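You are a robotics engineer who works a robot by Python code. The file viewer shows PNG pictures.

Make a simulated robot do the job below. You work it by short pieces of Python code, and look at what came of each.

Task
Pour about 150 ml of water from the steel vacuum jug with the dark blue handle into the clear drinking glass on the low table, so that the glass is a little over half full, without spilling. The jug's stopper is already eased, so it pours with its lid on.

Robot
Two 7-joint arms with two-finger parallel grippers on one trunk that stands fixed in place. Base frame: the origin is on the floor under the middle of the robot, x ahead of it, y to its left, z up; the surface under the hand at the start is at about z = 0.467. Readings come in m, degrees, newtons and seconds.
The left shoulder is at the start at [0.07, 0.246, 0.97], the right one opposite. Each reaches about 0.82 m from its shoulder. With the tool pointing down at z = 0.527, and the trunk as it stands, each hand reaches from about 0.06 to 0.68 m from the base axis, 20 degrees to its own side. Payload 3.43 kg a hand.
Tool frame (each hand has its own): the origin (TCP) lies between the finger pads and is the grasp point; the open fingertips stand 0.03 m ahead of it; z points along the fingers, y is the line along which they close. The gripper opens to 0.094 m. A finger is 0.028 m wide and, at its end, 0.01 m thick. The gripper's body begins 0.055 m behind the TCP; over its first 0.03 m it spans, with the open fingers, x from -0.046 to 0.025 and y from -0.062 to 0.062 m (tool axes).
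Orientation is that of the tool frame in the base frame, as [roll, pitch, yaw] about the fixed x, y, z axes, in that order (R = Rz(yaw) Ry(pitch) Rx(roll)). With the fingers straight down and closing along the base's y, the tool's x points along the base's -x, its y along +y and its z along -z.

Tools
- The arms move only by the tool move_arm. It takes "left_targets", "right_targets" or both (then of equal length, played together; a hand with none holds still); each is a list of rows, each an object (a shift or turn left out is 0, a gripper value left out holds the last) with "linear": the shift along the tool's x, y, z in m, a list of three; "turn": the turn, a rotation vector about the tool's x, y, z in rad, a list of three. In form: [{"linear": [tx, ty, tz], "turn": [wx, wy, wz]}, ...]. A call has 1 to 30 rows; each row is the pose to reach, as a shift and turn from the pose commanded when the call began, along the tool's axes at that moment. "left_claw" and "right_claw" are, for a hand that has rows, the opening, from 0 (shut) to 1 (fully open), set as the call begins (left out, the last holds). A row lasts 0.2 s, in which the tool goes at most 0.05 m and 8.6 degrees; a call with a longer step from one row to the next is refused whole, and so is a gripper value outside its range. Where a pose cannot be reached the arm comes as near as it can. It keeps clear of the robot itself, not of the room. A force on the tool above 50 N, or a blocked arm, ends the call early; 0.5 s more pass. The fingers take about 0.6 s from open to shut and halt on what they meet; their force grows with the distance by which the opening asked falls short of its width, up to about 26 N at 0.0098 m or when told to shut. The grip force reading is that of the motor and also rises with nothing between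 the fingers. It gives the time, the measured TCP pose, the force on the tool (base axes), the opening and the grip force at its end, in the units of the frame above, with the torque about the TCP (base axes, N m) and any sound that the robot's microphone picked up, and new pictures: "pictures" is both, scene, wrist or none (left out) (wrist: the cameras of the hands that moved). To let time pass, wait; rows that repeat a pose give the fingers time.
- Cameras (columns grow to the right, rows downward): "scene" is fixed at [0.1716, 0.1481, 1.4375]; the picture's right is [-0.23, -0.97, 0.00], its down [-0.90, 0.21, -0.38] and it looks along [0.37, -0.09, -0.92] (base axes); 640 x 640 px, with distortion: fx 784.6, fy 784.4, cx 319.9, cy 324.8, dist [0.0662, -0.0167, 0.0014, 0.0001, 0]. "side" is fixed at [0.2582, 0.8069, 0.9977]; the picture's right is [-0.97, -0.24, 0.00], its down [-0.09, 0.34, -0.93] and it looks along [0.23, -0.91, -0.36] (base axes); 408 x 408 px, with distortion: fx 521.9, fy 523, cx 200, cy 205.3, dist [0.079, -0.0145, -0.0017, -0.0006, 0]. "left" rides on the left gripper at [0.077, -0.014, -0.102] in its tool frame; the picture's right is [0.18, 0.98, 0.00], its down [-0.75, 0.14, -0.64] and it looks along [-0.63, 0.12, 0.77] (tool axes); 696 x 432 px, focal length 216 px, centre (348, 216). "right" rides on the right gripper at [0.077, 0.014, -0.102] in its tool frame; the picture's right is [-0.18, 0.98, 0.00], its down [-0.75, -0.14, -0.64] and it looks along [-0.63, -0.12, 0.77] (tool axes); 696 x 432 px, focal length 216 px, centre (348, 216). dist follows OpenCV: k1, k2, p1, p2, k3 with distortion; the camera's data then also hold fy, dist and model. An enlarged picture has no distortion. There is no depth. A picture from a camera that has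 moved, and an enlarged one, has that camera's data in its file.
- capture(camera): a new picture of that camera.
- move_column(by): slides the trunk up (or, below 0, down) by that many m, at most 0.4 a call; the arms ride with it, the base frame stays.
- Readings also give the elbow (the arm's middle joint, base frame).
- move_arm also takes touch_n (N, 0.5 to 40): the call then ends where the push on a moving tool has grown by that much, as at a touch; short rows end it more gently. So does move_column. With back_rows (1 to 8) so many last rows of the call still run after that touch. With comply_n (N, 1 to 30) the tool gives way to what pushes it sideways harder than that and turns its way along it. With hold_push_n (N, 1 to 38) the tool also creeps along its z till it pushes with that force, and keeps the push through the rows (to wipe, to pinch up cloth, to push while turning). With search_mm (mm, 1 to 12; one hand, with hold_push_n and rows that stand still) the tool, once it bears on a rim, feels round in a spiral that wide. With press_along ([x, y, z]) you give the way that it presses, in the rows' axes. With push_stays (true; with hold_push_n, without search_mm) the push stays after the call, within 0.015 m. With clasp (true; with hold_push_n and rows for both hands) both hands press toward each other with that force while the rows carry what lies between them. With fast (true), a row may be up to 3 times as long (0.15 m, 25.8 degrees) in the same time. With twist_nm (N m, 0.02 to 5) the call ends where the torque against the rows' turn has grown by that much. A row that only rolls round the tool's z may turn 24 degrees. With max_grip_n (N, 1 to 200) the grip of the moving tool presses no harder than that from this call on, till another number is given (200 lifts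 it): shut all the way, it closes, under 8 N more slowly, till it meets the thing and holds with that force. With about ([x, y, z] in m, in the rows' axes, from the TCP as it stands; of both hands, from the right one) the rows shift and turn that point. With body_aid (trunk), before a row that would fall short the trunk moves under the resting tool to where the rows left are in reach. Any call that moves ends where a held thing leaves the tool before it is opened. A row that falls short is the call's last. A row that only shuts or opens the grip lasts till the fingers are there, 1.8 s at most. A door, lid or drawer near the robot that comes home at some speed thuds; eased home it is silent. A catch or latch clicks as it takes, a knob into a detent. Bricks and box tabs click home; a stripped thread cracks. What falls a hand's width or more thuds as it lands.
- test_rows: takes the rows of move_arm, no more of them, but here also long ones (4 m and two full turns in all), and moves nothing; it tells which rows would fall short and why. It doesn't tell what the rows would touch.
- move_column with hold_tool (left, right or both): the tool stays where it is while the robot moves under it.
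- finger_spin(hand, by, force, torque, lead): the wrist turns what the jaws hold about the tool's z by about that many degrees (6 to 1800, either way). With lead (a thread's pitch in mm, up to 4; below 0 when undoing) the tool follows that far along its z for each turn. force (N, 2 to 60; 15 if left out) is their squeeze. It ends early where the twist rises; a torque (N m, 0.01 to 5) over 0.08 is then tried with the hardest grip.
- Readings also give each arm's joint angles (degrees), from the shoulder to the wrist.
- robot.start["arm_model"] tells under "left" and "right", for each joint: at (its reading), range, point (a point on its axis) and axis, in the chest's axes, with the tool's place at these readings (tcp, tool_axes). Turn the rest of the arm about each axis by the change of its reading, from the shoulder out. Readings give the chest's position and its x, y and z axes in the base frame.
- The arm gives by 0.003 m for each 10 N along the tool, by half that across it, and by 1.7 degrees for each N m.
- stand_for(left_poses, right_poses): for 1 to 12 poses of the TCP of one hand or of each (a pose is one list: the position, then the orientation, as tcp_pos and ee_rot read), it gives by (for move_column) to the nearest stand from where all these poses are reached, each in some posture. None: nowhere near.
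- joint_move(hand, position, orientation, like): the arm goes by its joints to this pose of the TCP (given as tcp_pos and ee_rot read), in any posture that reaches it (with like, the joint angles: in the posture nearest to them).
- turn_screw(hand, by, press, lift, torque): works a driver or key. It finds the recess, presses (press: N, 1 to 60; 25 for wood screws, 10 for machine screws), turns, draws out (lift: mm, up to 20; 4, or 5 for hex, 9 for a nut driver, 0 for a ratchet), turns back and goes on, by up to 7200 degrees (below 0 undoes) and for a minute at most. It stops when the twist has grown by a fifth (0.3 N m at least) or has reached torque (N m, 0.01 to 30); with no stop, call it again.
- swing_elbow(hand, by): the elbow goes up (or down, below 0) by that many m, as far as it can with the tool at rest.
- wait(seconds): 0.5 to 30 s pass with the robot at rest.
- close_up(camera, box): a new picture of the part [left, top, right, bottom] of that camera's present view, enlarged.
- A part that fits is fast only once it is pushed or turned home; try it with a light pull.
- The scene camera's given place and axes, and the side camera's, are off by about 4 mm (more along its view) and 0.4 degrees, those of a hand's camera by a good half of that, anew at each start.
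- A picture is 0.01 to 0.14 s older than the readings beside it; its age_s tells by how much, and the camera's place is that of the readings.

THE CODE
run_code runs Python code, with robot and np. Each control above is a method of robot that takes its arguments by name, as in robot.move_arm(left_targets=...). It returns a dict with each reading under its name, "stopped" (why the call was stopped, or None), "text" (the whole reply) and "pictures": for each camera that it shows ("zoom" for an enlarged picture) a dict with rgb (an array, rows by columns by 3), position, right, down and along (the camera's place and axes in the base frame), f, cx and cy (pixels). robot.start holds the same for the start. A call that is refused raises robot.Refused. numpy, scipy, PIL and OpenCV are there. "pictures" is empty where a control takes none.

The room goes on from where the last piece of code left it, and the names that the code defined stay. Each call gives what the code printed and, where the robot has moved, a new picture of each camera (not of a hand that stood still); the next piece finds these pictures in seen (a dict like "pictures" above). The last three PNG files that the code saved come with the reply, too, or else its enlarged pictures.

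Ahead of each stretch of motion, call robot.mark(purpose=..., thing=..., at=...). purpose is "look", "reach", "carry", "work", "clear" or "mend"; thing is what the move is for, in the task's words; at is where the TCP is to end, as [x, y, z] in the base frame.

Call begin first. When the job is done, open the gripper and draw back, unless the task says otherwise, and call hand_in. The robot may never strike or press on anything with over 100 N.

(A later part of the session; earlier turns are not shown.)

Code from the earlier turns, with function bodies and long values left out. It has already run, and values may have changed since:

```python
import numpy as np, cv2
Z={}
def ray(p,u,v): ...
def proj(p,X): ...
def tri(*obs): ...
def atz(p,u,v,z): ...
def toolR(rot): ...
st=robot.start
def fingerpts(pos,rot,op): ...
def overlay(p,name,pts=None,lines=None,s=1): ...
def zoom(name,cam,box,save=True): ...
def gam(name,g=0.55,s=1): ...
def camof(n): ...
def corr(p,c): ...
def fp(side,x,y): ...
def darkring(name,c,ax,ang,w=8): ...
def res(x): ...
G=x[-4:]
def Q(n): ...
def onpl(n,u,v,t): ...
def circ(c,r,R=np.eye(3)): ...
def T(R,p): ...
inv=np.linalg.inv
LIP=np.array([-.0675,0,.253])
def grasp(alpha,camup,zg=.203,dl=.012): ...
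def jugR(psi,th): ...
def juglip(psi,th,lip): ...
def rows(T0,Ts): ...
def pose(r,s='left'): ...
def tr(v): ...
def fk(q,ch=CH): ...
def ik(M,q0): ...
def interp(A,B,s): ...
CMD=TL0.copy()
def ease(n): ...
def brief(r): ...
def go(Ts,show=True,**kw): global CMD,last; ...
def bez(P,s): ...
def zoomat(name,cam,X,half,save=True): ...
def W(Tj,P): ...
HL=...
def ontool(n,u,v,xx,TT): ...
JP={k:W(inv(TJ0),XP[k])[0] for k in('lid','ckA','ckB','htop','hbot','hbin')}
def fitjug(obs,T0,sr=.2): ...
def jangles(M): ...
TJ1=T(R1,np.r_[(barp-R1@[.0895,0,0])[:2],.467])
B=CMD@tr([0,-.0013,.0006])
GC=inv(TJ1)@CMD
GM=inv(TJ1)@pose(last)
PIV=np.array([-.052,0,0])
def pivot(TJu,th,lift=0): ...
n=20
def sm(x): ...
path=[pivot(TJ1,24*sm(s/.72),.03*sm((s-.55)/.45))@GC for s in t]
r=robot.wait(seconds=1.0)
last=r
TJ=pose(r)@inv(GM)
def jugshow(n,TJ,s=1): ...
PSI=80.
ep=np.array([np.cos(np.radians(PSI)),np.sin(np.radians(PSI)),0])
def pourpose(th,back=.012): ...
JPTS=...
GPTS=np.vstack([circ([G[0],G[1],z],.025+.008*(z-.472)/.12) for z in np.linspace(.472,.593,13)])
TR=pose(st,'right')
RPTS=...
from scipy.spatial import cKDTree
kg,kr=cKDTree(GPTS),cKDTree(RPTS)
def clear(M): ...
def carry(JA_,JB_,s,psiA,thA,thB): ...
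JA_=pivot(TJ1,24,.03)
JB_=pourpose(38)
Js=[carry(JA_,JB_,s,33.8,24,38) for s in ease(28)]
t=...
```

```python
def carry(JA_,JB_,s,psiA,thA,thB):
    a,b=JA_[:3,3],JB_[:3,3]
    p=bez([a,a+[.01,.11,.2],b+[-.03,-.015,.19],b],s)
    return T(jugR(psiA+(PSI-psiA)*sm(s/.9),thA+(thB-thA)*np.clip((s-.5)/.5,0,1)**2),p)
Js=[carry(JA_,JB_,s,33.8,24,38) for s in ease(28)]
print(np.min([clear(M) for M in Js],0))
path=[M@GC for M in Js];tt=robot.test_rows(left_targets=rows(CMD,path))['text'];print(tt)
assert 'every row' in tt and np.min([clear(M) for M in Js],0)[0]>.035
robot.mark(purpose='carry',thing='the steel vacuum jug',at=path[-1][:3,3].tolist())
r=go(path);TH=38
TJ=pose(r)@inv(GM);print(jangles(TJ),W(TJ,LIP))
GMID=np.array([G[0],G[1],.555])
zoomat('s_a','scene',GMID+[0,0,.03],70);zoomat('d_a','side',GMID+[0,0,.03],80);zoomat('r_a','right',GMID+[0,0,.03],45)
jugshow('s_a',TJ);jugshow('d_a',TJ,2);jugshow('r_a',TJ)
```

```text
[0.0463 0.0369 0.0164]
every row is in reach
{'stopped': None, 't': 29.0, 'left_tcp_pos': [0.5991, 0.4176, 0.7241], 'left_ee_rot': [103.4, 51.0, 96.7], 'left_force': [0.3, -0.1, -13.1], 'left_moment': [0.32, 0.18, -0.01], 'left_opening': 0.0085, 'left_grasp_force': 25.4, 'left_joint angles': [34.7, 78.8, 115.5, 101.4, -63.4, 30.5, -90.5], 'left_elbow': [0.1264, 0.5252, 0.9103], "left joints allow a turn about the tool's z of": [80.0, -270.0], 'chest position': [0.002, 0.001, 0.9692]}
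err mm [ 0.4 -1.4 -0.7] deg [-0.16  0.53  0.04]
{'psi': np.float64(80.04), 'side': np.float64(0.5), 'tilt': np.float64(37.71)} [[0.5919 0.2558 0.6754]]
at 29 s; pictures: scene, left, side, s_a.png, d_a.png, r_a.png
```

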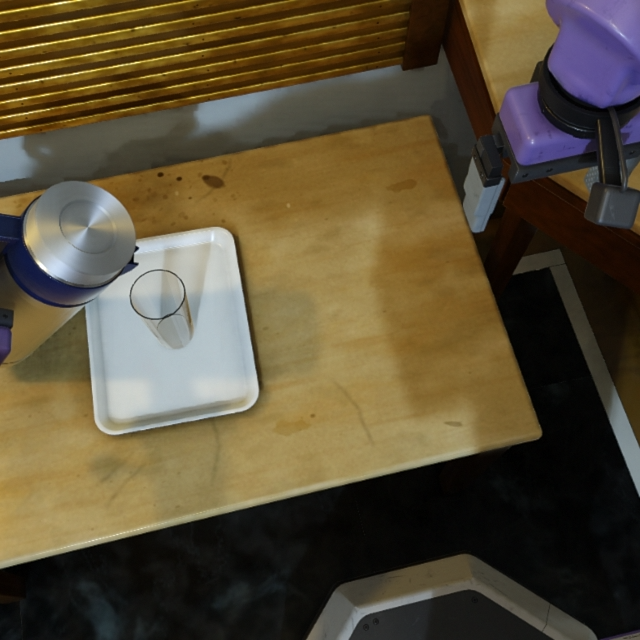

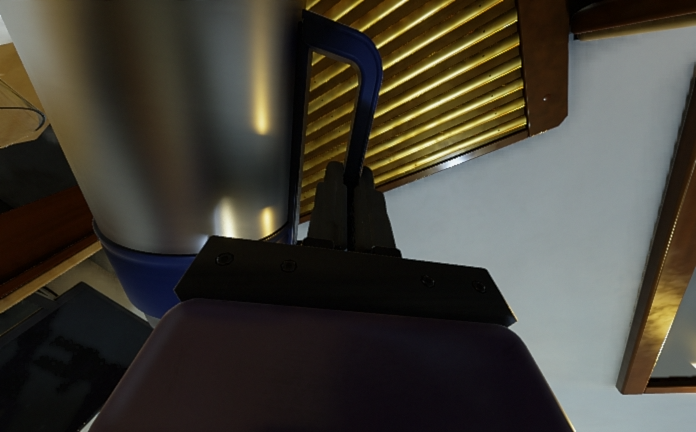

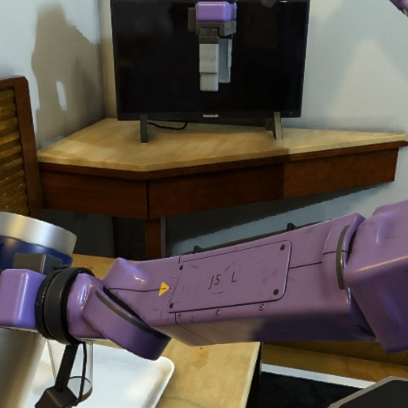

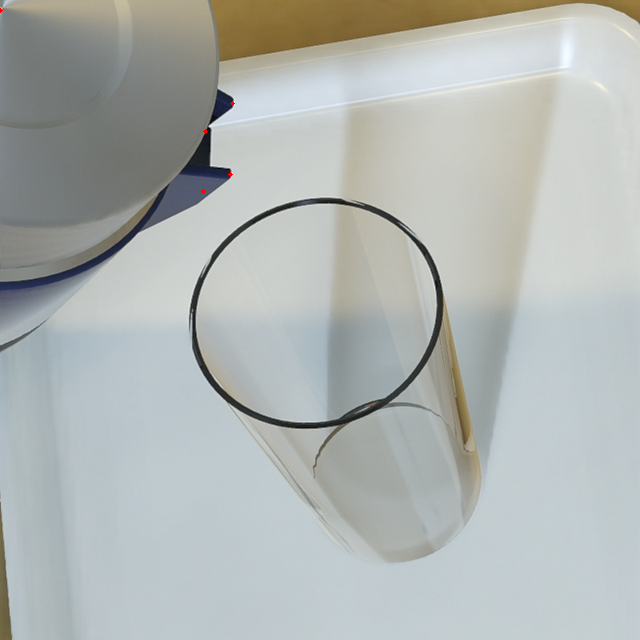

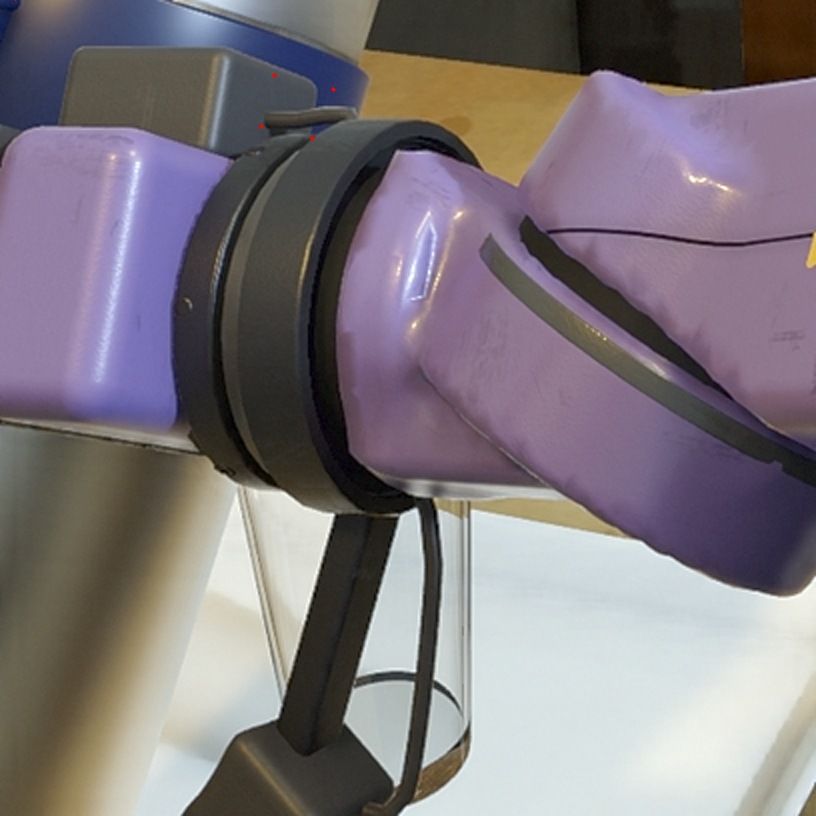

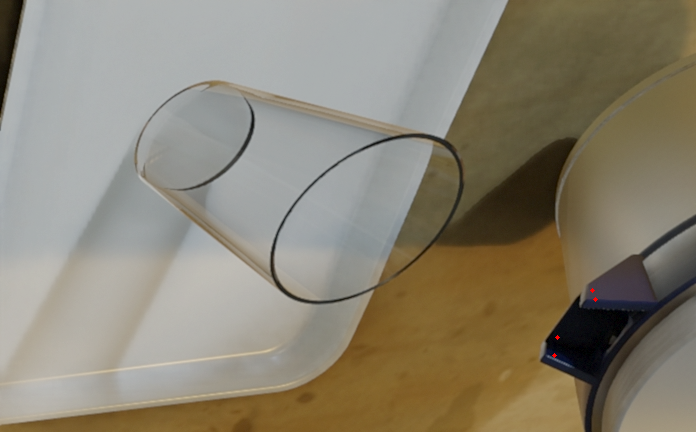

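```python
print('ckA',tri((Q('s_a'),230,173),(Q('r_a'),585,299)),W(TJ,JP['ckA']))
print('ckB',tri((Q('s_a'),233,102),(Q('r_a'),543,359)),W(TJ,JP['ckB']))
print('rim',tri((Q('s_a'),316,313),(Q('r_a'),366,218)),G)
ADJ=np.array([-.002,.002,0])
def look(tag=''):
    TJ=pose(last)@inv(GM);print(jangles(TJ),'lip-glass',(W(TJ,LIP)[0]-G[:3]).round(4))
    zoomat('s_g','scene',GMID+[0,0,.005],55);zoomat('d_g','side',GMID-[0,0,.02],55);zoomat('r_g','right',GMID+[0,0,.015],36)
    gam('d_g',1,2)
    for n in('s_g','d_g','r_g'):Z[n+tag]=Z[n]
def tilt(th,n):
    global TH
    path=[tr(ADJ)@pourpose(TH+(th-TH)*s)@GC for s in ease(n)]
    r=go(path);TH=th;return r
robot.mark(purpose='work',thing='pour water from the steel vacuum jug into the clear drinking glass',at=(pourpose(66)@GC)[:3,3].tolist())
tilt(47,9);look('47')
```

```text
ckA (array([0.5829, 0.2492, 0.6825]), array([0.0003, 0.0003])) [[0.5813 0.2488 0.6858]]
ckB (array([0.602 , 0.2457, 0.6827]), array([0.0004, 0.0004])) [[0.5997 0.2455 0.6859]]
rim (array([0.5877, 0.2457, 0.5909]), array([0.0004, 0.0004])) [0.5879 0.2452 0.5918 0.0319]
{'stopped': None, 't': 31.8, 'left_tcp_pos': [0.595, 0.4122, 0.7206], 'left_ee_rot': [99.1, 42.4, 93.3], 'left_force': [-0.2, 0.2, -12.8], 'left_moment': [0.02, 0.29, -0.02], 'left_opening': 0.0085, 'left_grasp_force': 26.0, 'left_joint angles': [35.1, 78.2, 113.5, 102.3, -65.5, 35.1, -100.6], 'left_elbow': [0.1286, 0.5247, 0.9054], "left joints allow a turn about the tool's z of": [70.0, -280.0], 'chest position': [0.0019, 0.0011, 0.9692]}
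err mm [-0.1  0.8 -0.5] deg [-0.2  -0.08 -0.19]
{'psi': np.float64(79.81), 'side': np.float64(-0.12), 'tilt': np.float64(46.78)} lip-glass [0.0016 0.0146 0.0557]
at 32 s; pictures: scene, left, side, s_g.png, r_g.png, d_g.png
```

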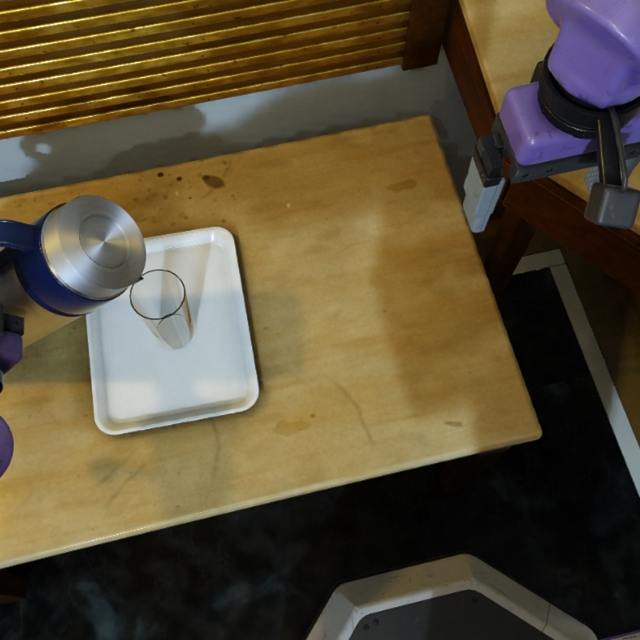

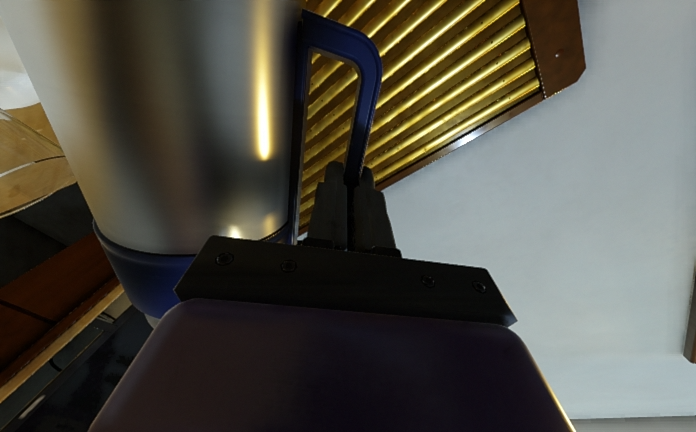

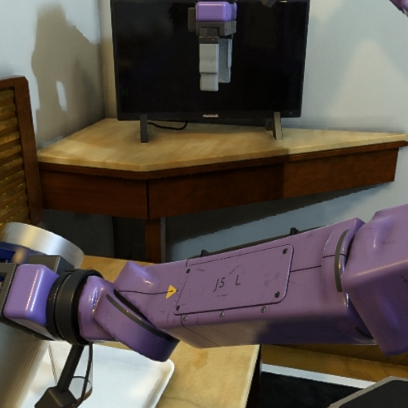

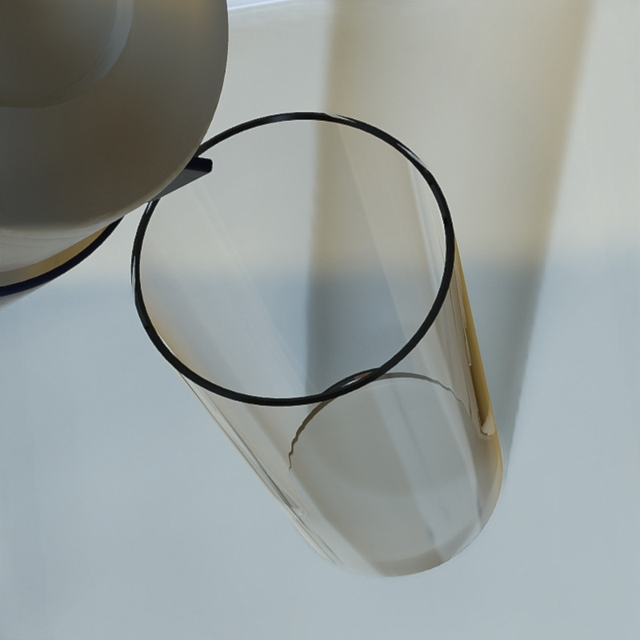

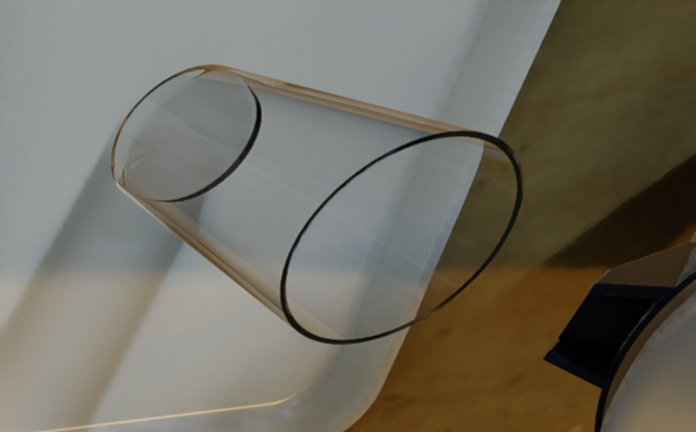

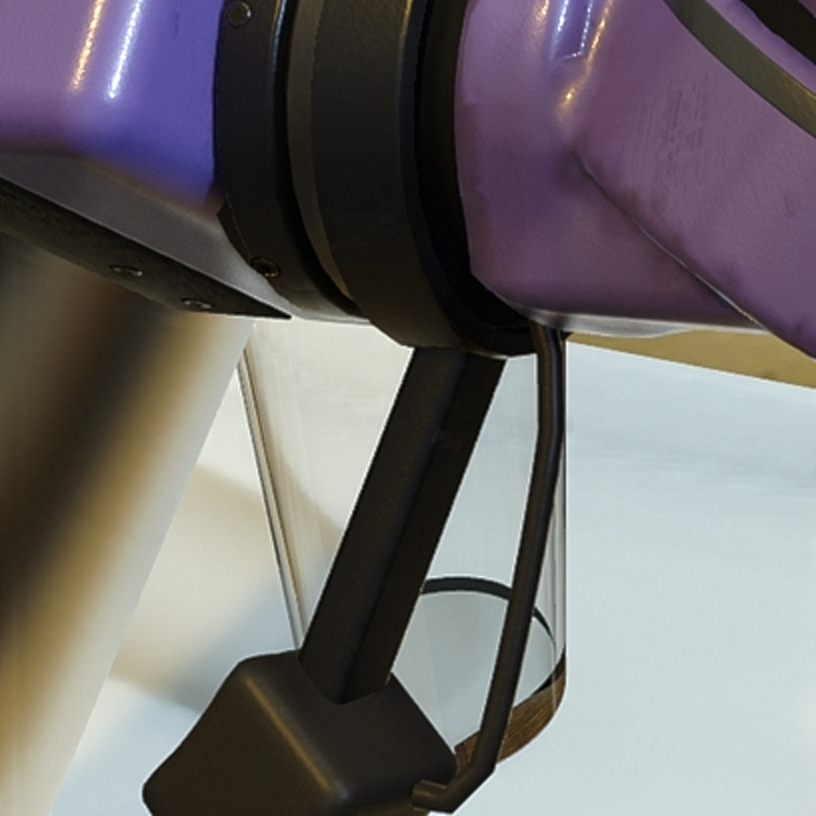

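```python
ADJ=np.array([-.002,.001,.001]);tilt(54,7);look('54')
```

```text
{'stopped': None, 't': 33.9, 'left_tcp_pos': [0.5918, 0.4001, 0.7155], 'left_ee_rot': [97.1, 35.4, 92.1], 'left_force': [0.8, -0.3, -12.6], 'left_moment': [-0.13, 0.36, 0.02], 'left_opening': 0.0085, 'left_grasp_force': 25.9, 'left_joint angles': [35.5, 76.8, 111.9, 103.0, -65.6, 38.8, -110.7], 'left_elbow': [0.1322, 0.5191, 0.897], "left joints allow a turn about the tool's z of": [60.0, -290.0], 'chest position': [0.0019, 0.001, 0.9691]}
err mm [-1.5 -0.3 -0.3] deg [-0.03 -0.07 -0.14]
{'psi': np.float64(79.86), 'side': np.float64(-0.08), 'tilt': np.float64(53.95)} lip-glass [0.0003 0.0126 0.0323]
at 34 s; pictures: scene, left, side, s_g.png, r_g.png, d_g.png
```

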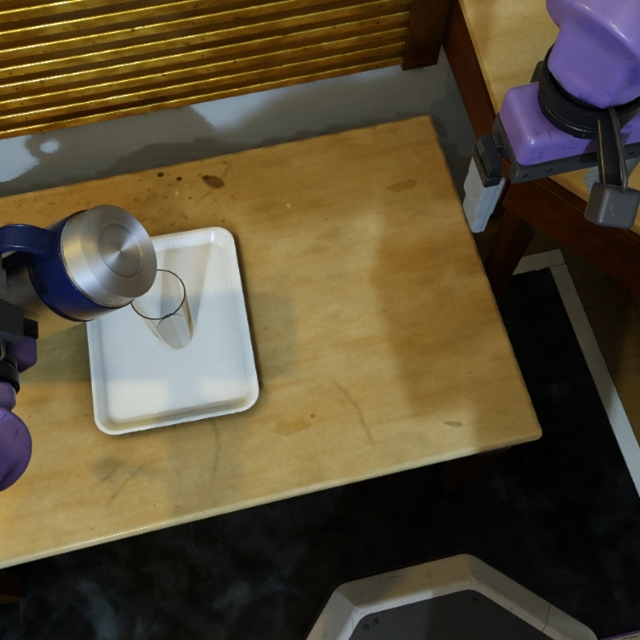

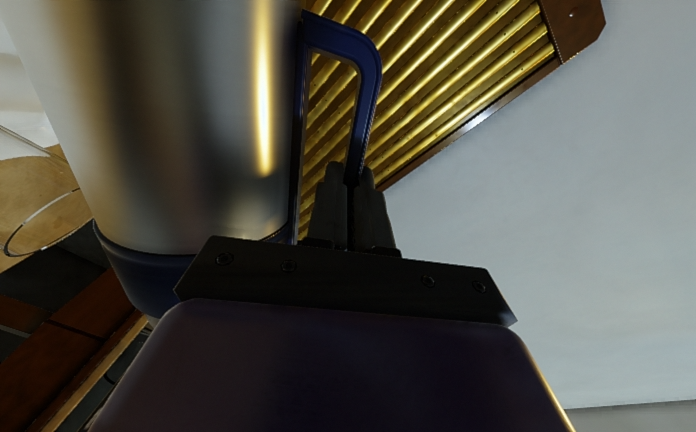

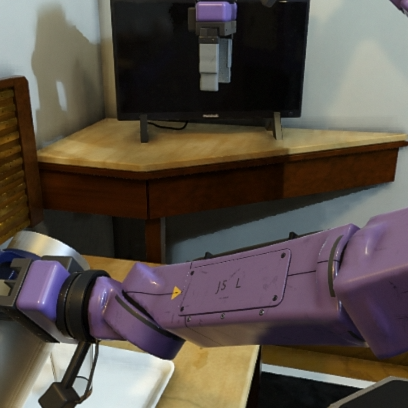

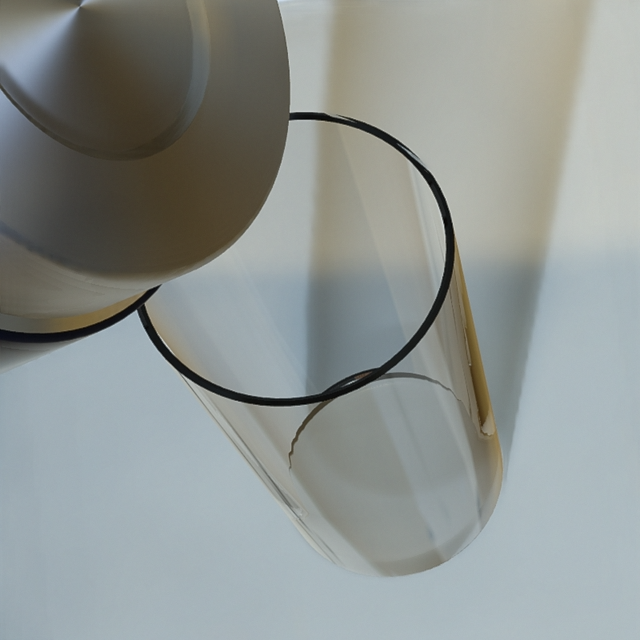

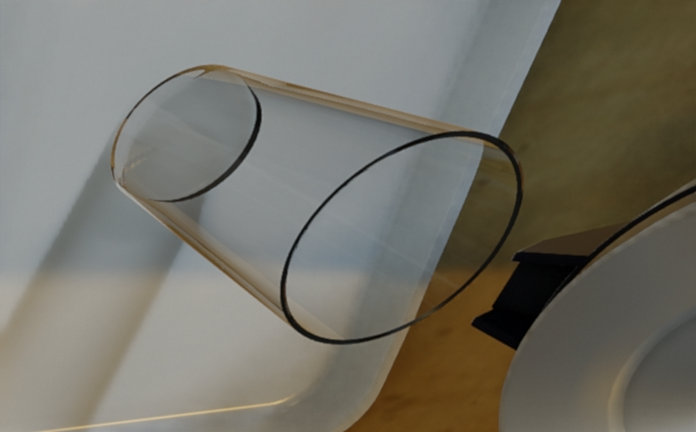

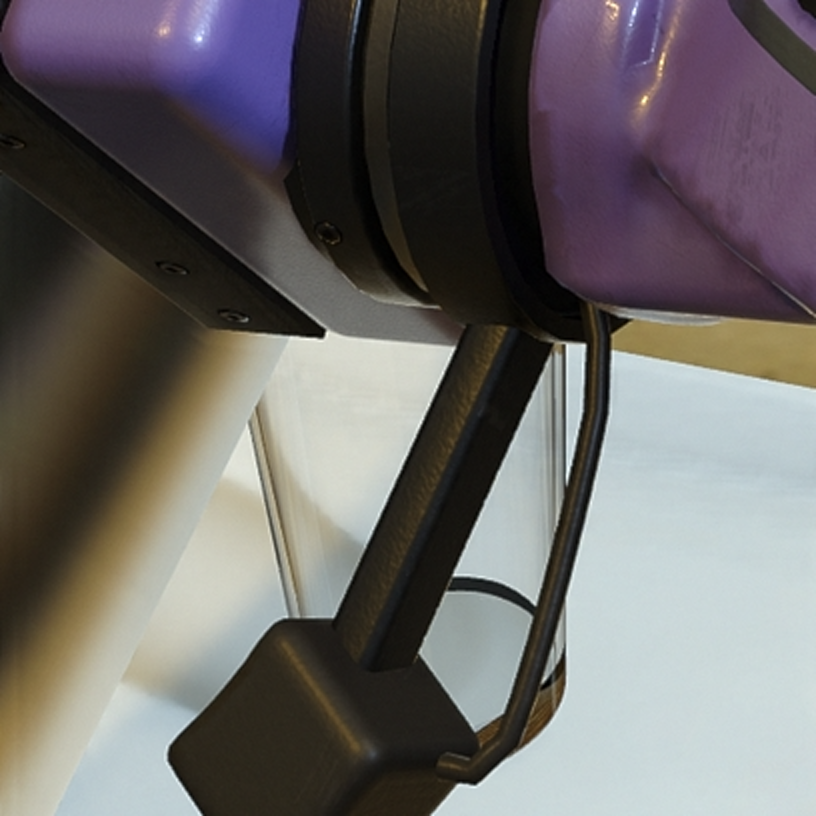

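```python
tilt(59.5,6);look('59')
```

```text
{'stopped': None, 't': 35.6, 'left_tcp_pos': [0.5919, 0.3907, 0.7204], 'left_ee_rot': [96.2, 30.3, 91.6], 'left_force': [0.3, -0.9, -13.6], 'left_moment': [-0.3, 0.28, -0.01], 'left_opening': 0.0085, 'left_grasp_force': 26.1, 'left_joint angles': [36.5, 76.5, 111.0, 104.6, -63.8, 41.1, -119.1], 'left_elbow': [0.1369, 0.5162, 0.899], "left joints allow a turn about the tool's z of": [50.0, -300.0], 'chest position': [0.0019, 0.001, 0.9692]}
err mm [ 0.3 -0.4  1.1] deg [-0.32  0.3  -0.15]
{'psi': np.float64(79.85), 'side': np.float64(0.24), 'tilt': np.float64(59.1)} lip-glass [0.0014 0.012  0.0248]
at 36 s; pictures: scene, left, side, s_g.png, r_g.png, d_g.png
```

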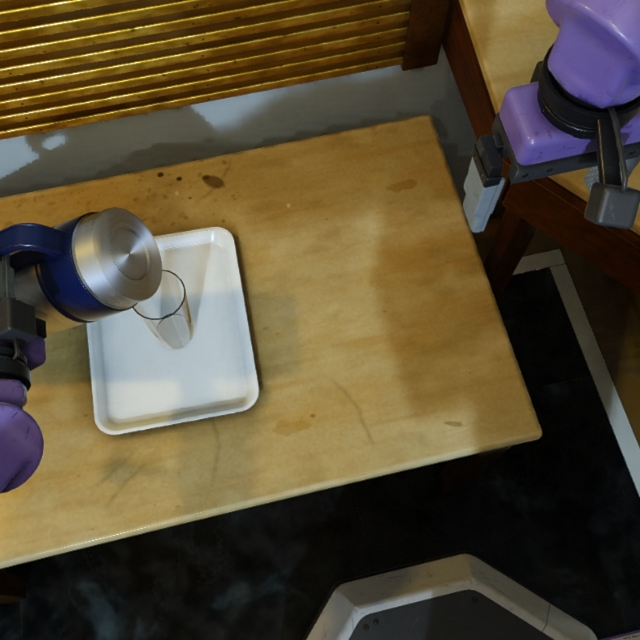

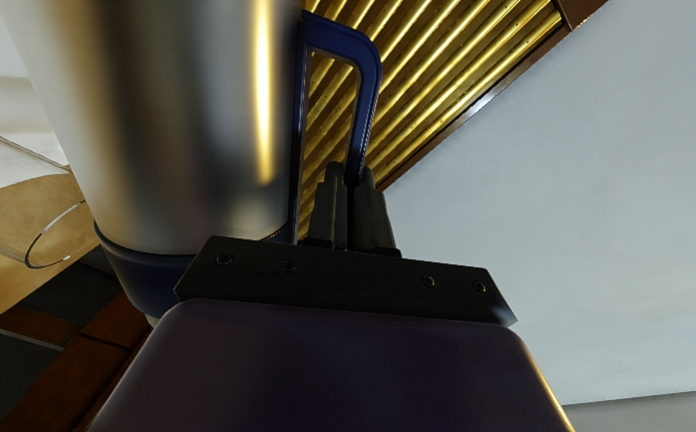

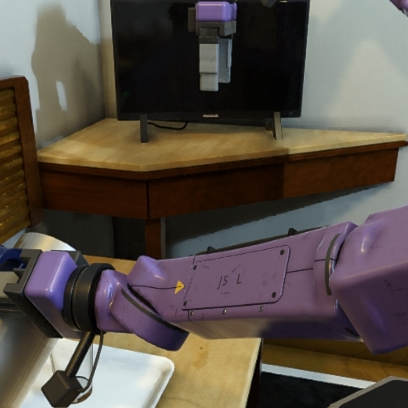

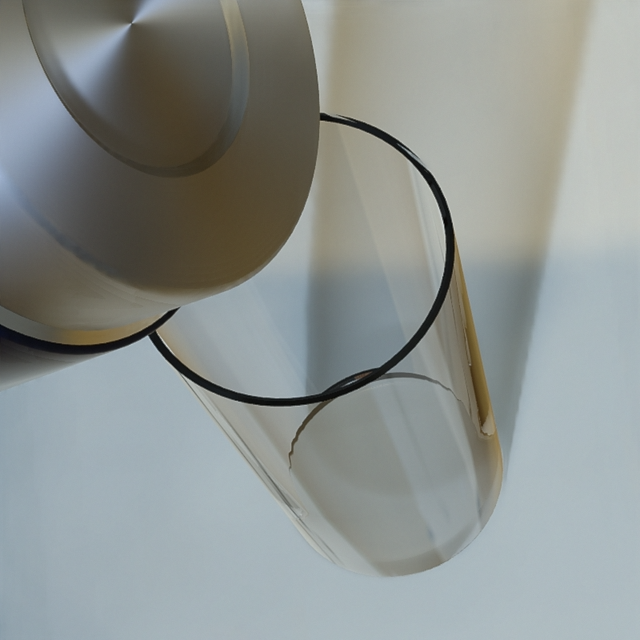

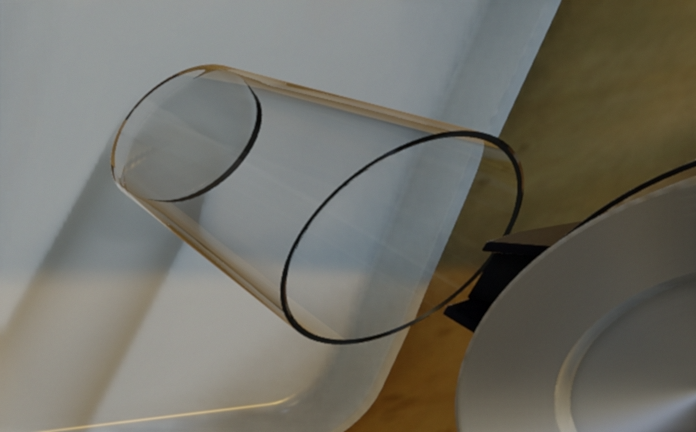

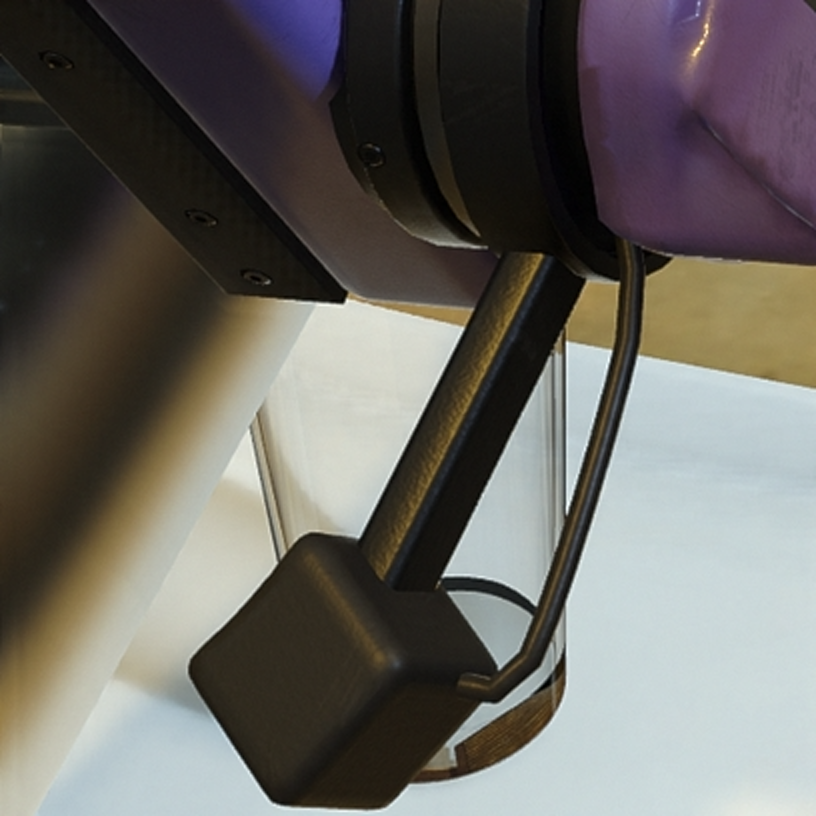

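```python
ADJ=np.array([-.002,.001,.0]);tilt(63.5,5);look('63')
```

```text
{'stopped': None, 't': 37.3, 'left_tcp_pos': [0.5889, 0.3843, 0.7282], 'left_ee_rot': [95.1, 26.3, 90.8], 'left_force': [-0.2, -1.3, -13.9], 'left_moment': [-0.37, 0.35, 0.0], 'left_opening': 0.0085, 'left_grasp_force': 26.1, 'left_joint angles': [37.3, 76.9, 110.4, 106.5, -63.1, 42.7, -125.0], 'left_elbow': [0.136, 0.5241, 0.8981], "left joints allow a turn about the tool's z of": [40.0, -300.0], 'chest position': [0.002, 0.0011, 0.9691]}
err mm [-1.4  0.7  1.4] deg [-0.24  0.13 -0.41]
{'psi': np.float64(79.59), 'side': np.float64(0.09), 'tilt': np.float64(63.21)} lip-glass [-0.0006  0.0132  0.0235]
at 37 s; pictures: scene, left, side, s_g.png, r_g.png, d_g.png
```

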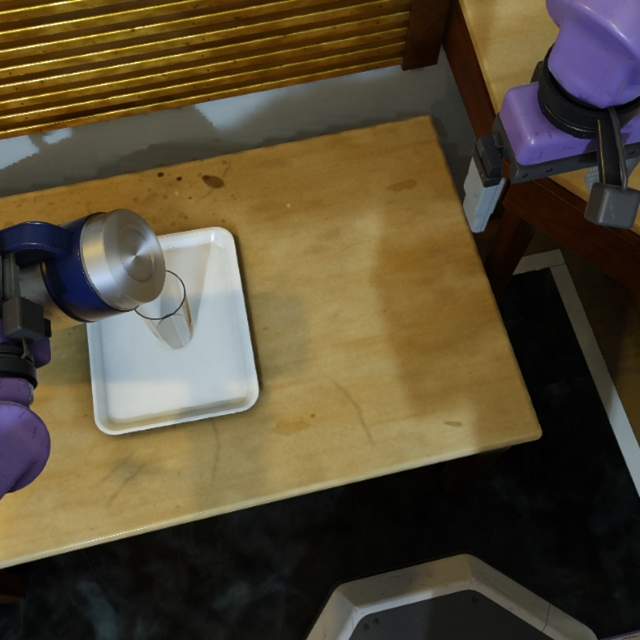

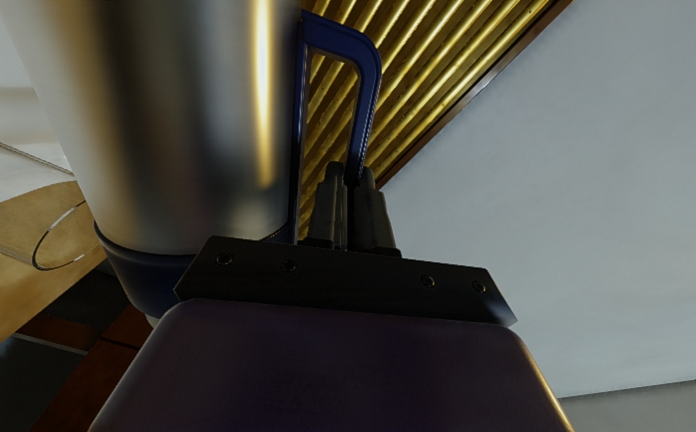

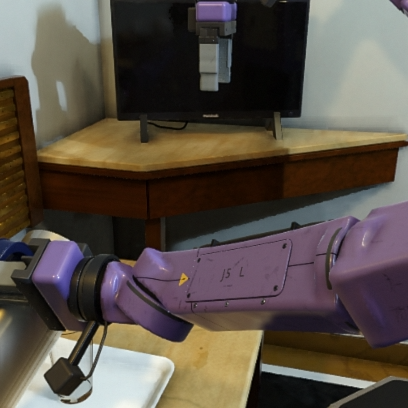

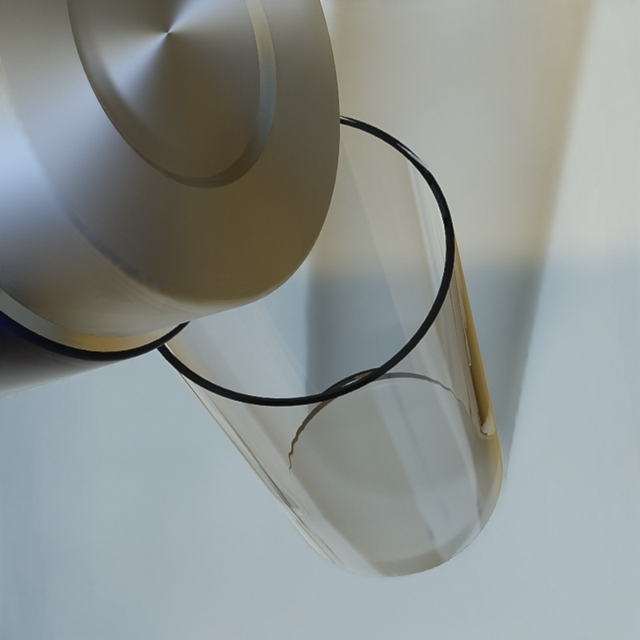

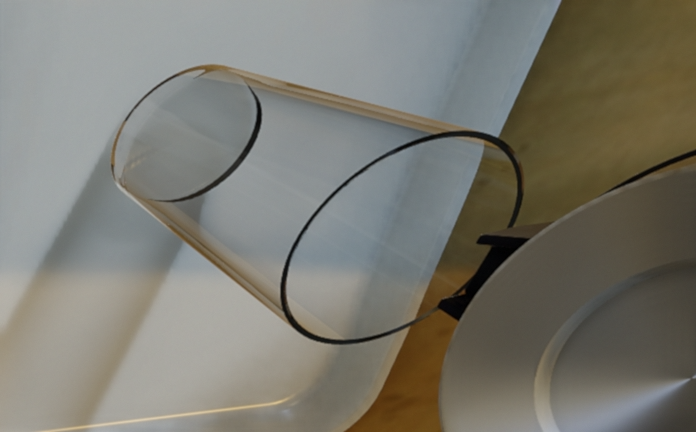

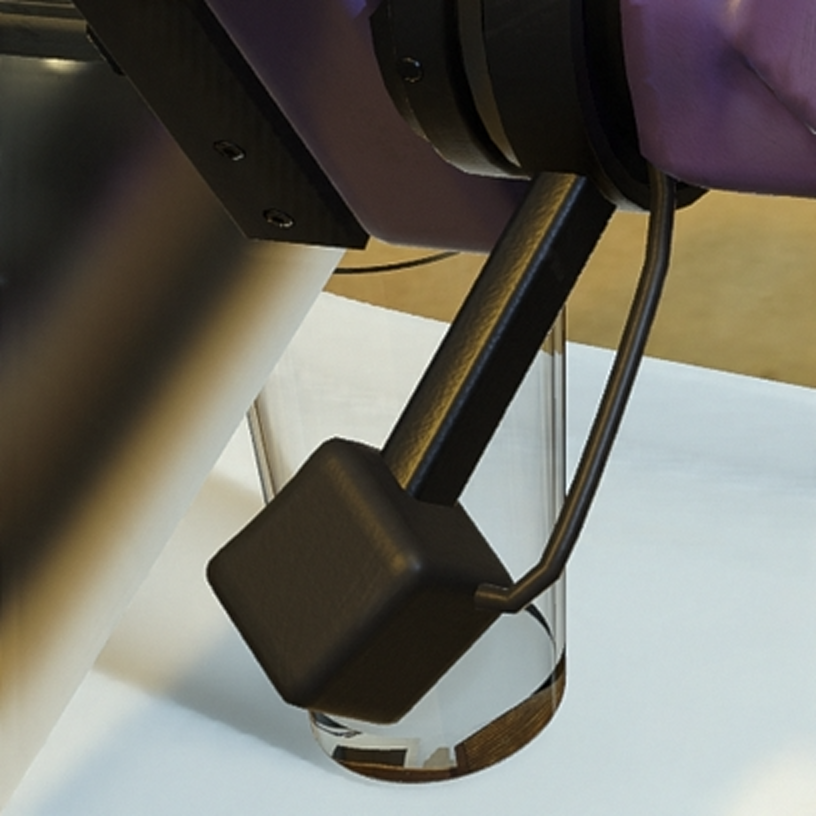

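```python
ADJ=np.array([-.001,.0005,.0]);tilt(67,5);look('67')
```

```text
{'stopped': None, 't': 38.5, 'left_tcp_pos': [0.5894, 0.3755, 0.7356], 'left_ee_rot': [94.3, 23.2, 90.8], 'left_force': [-0.2, 0.6, -14.1], 'left_moment': [-0.39, 0.38, 0.0], 'left_opening': 0.0085, 'left_grasp_force': 25.9, 'left_joint angles': [38.2, 76.7, 109.9, 107.9, -61.5, 44.5, -131.1], 'left_elbow': [0.1369, 0.5195, 0.9018], "left joints allow a turn about the tool's z of": [40.0, -310.0], 'chest position': [0.0018, 0.001, 0.9692]}
err mm [-0.7 -0.5  1.5] deg [-0.57  0.07 -0.08]
{'psi': np.float64(79.92), 'side': np.float64(-0.03), 'tilt': np.float64(66.39)} lip-glass [0.002  0.0107 0.0242]
at 39 s; pictures: scene, left, side, s_g.png, r_g.png, d_g.png
```

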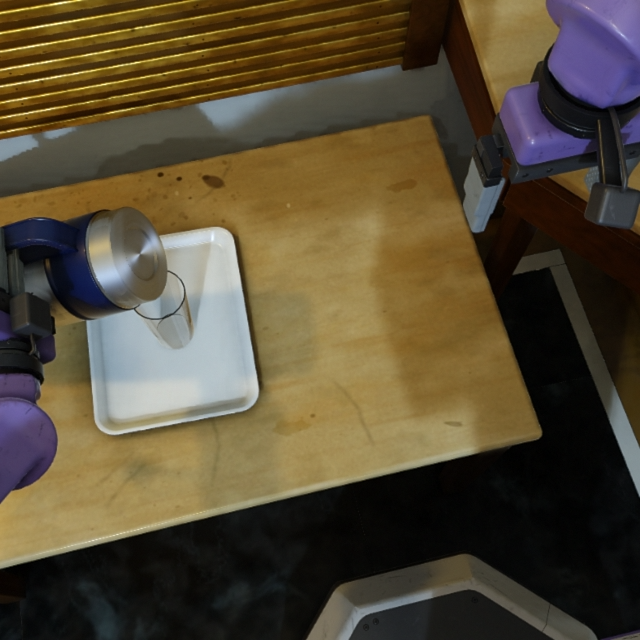

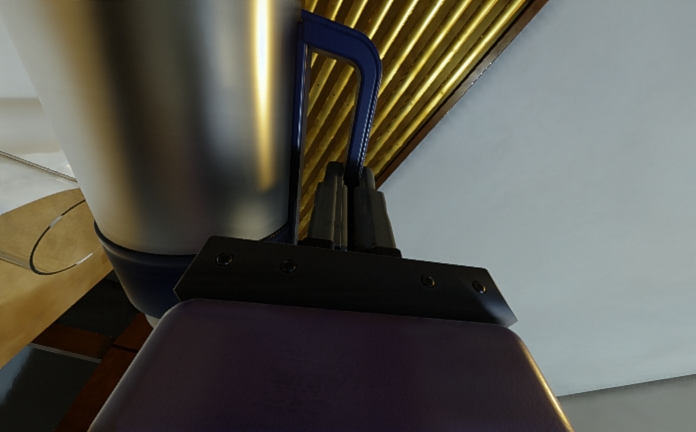

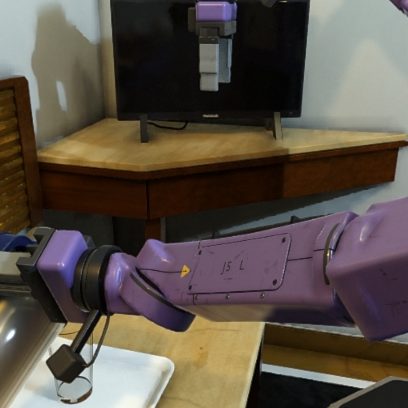

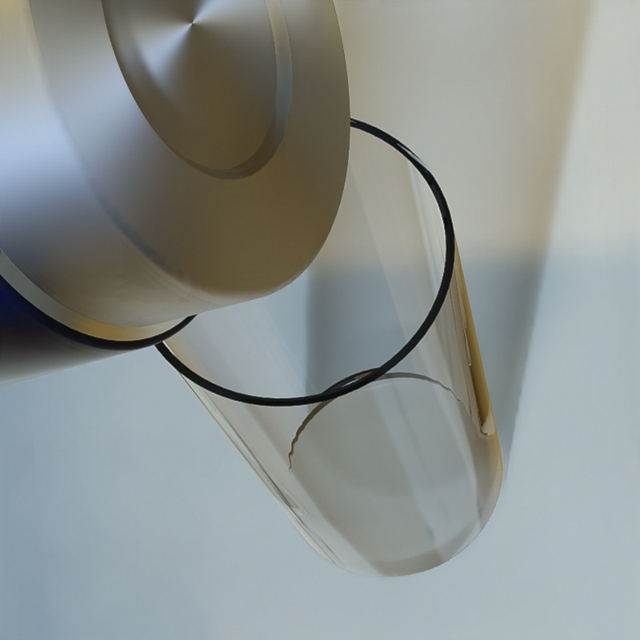

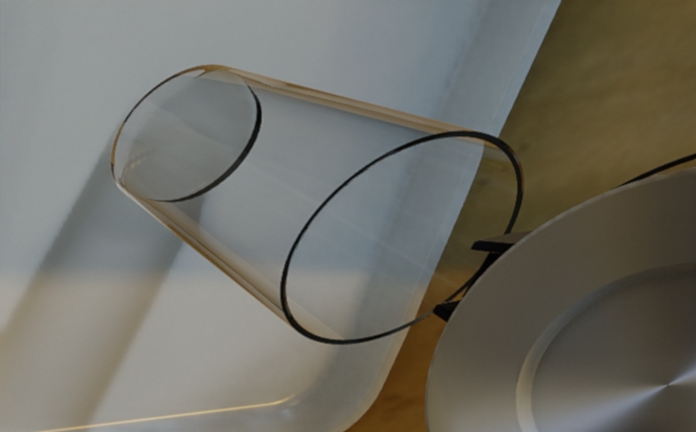

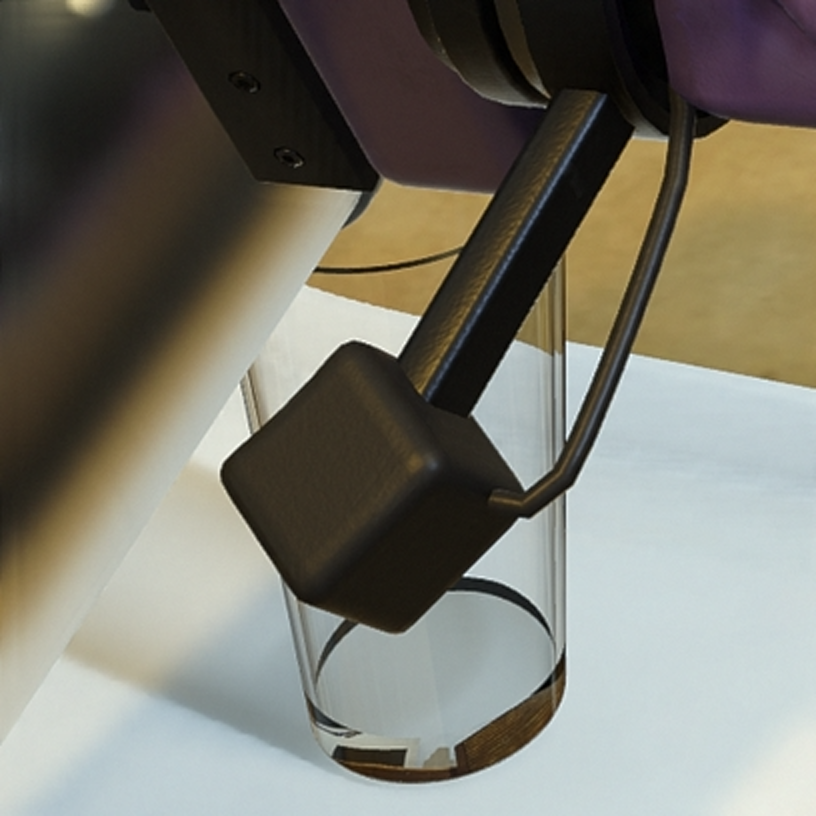

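```python
ADJ=np.array([-.0015,.0015,-.001]);tilt(70.3,5);look('70')
```

```text
{'stopped': None, 't': 40.1, 'left_tcp_pos': [0.5872, 0.3701, 0.7391], 'left_ee_rot': [93.8, 19.5, 90.6], 'left_force': [-0.3, 0.2, -13.1], 'left_moment': [-0.47, 0.4, 0.03], 'left_opening': 0.0085, 'left_grasp_force': 25.7, 'left_joint angles': [38.9, 76.8, 109.4, 109.4, -60.5, 46.1, -136.8], 'left_elbow': [0.1352, 0.5219, 0.9038], "left joints allow a turn about the tool's z of": [30.0, -310.0], 'chest position': [0.0019, 0.001, 0.9692]}
err mm [-1.1  0.2 -0.5] deg [-0.11  0.23 -0.09]
{'psi': np.float64(79.91), 'side': np.float64(0.2), 'tilt': np.float64(70.11)} lip-glass [0.0007 0.0133 0.0202]
at 40 s; pictures: scene, left, side, s_g.png, r_g.png, d_g.png
```

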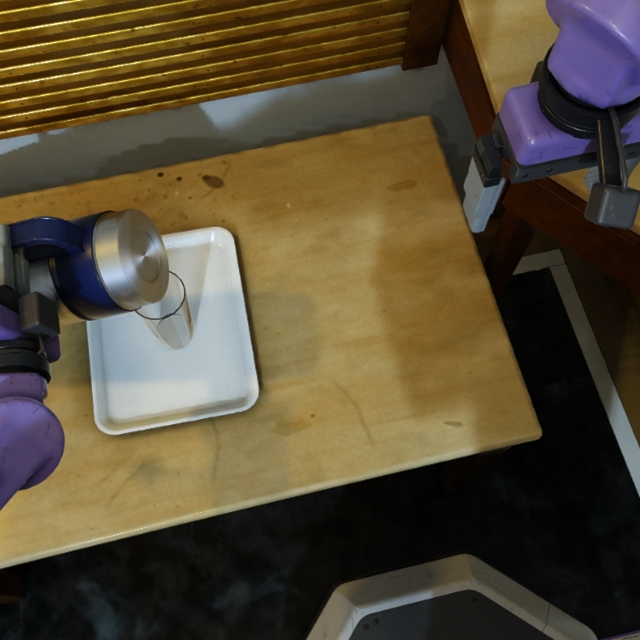

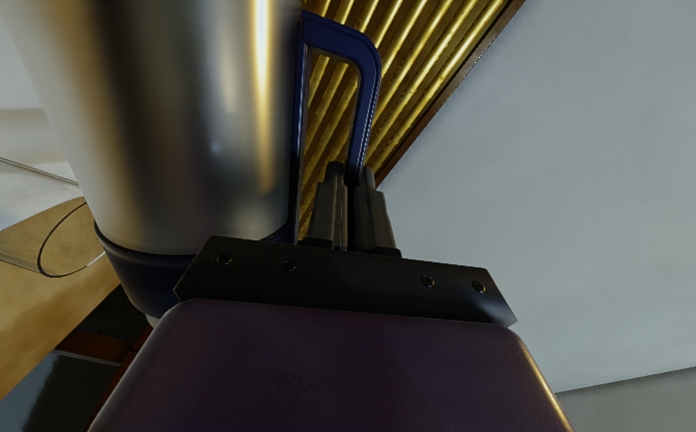

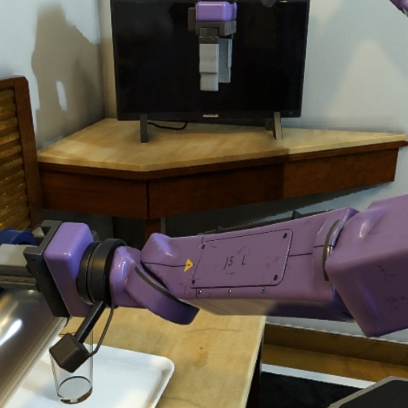

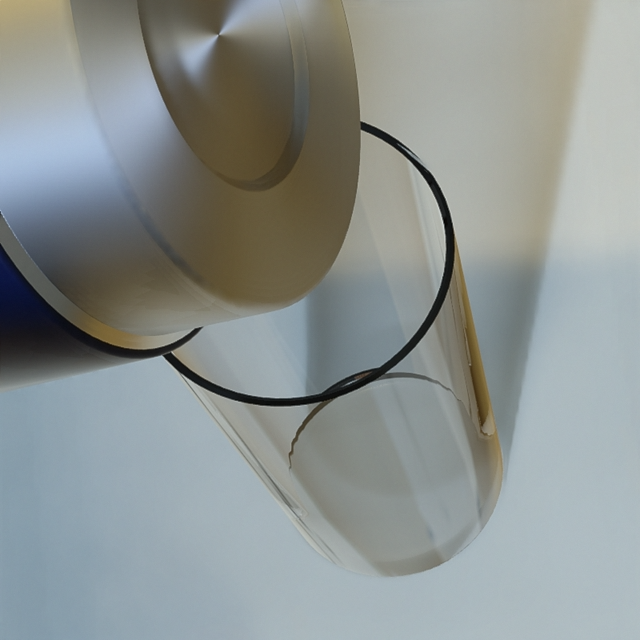

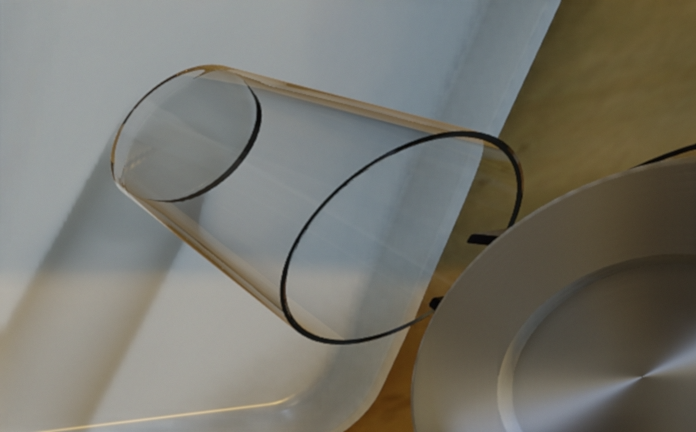

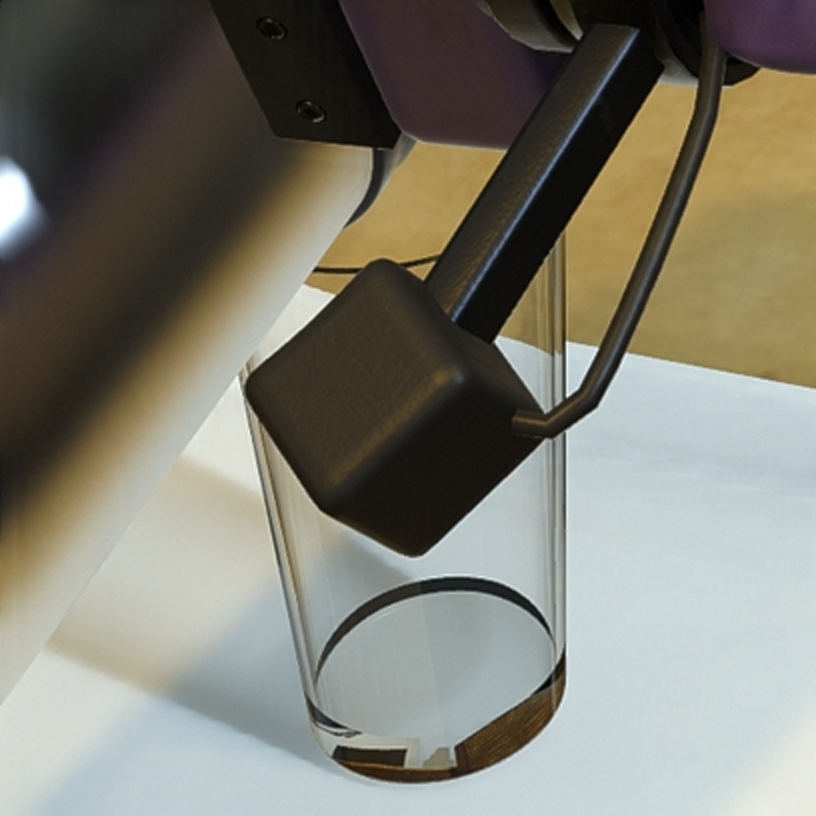

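```python
ADJ=np.array([-.001,.001,-.0005]);tilt(73.5,5);look('73')
```

```text
{'stopped': None, 't': 41.7, 'left_tcp_pos': [0.5874, 0.3616, 0.7449], 'left_ee_rot': [93.4, 16.5, 90.6], 'left_force': [-0.4, 0.0, -14.0], 'left_moment': [-0.46, 0.37, -0.02], 'left_opening': 0.0086, 'left_grasp_force': 26.1, 'left_joint angles': [35.8, 76.1, 113.4, 110.5, -59.3, 46.7, -142.9], 'left_elbow': [0.1321, 0.5219, 0.9011], "left joints allow a turn about the tool's z of": [30.0, -320.0], 'chest position': [0.0016, 0.0014, 0.9705]}
err mm [-0.2 -0.6 -1.2] deg [-0.26  0.43  0.05]
{'psi': np.float64(80.05), 'side': np.float64(0.38), 'tilt': np.float64(73.13)} lip-glass [0.0019 0.0116 0.0204]
at 42 s; pictures: scene, left, side, s_g.png, r_g.png, d_g.png
```

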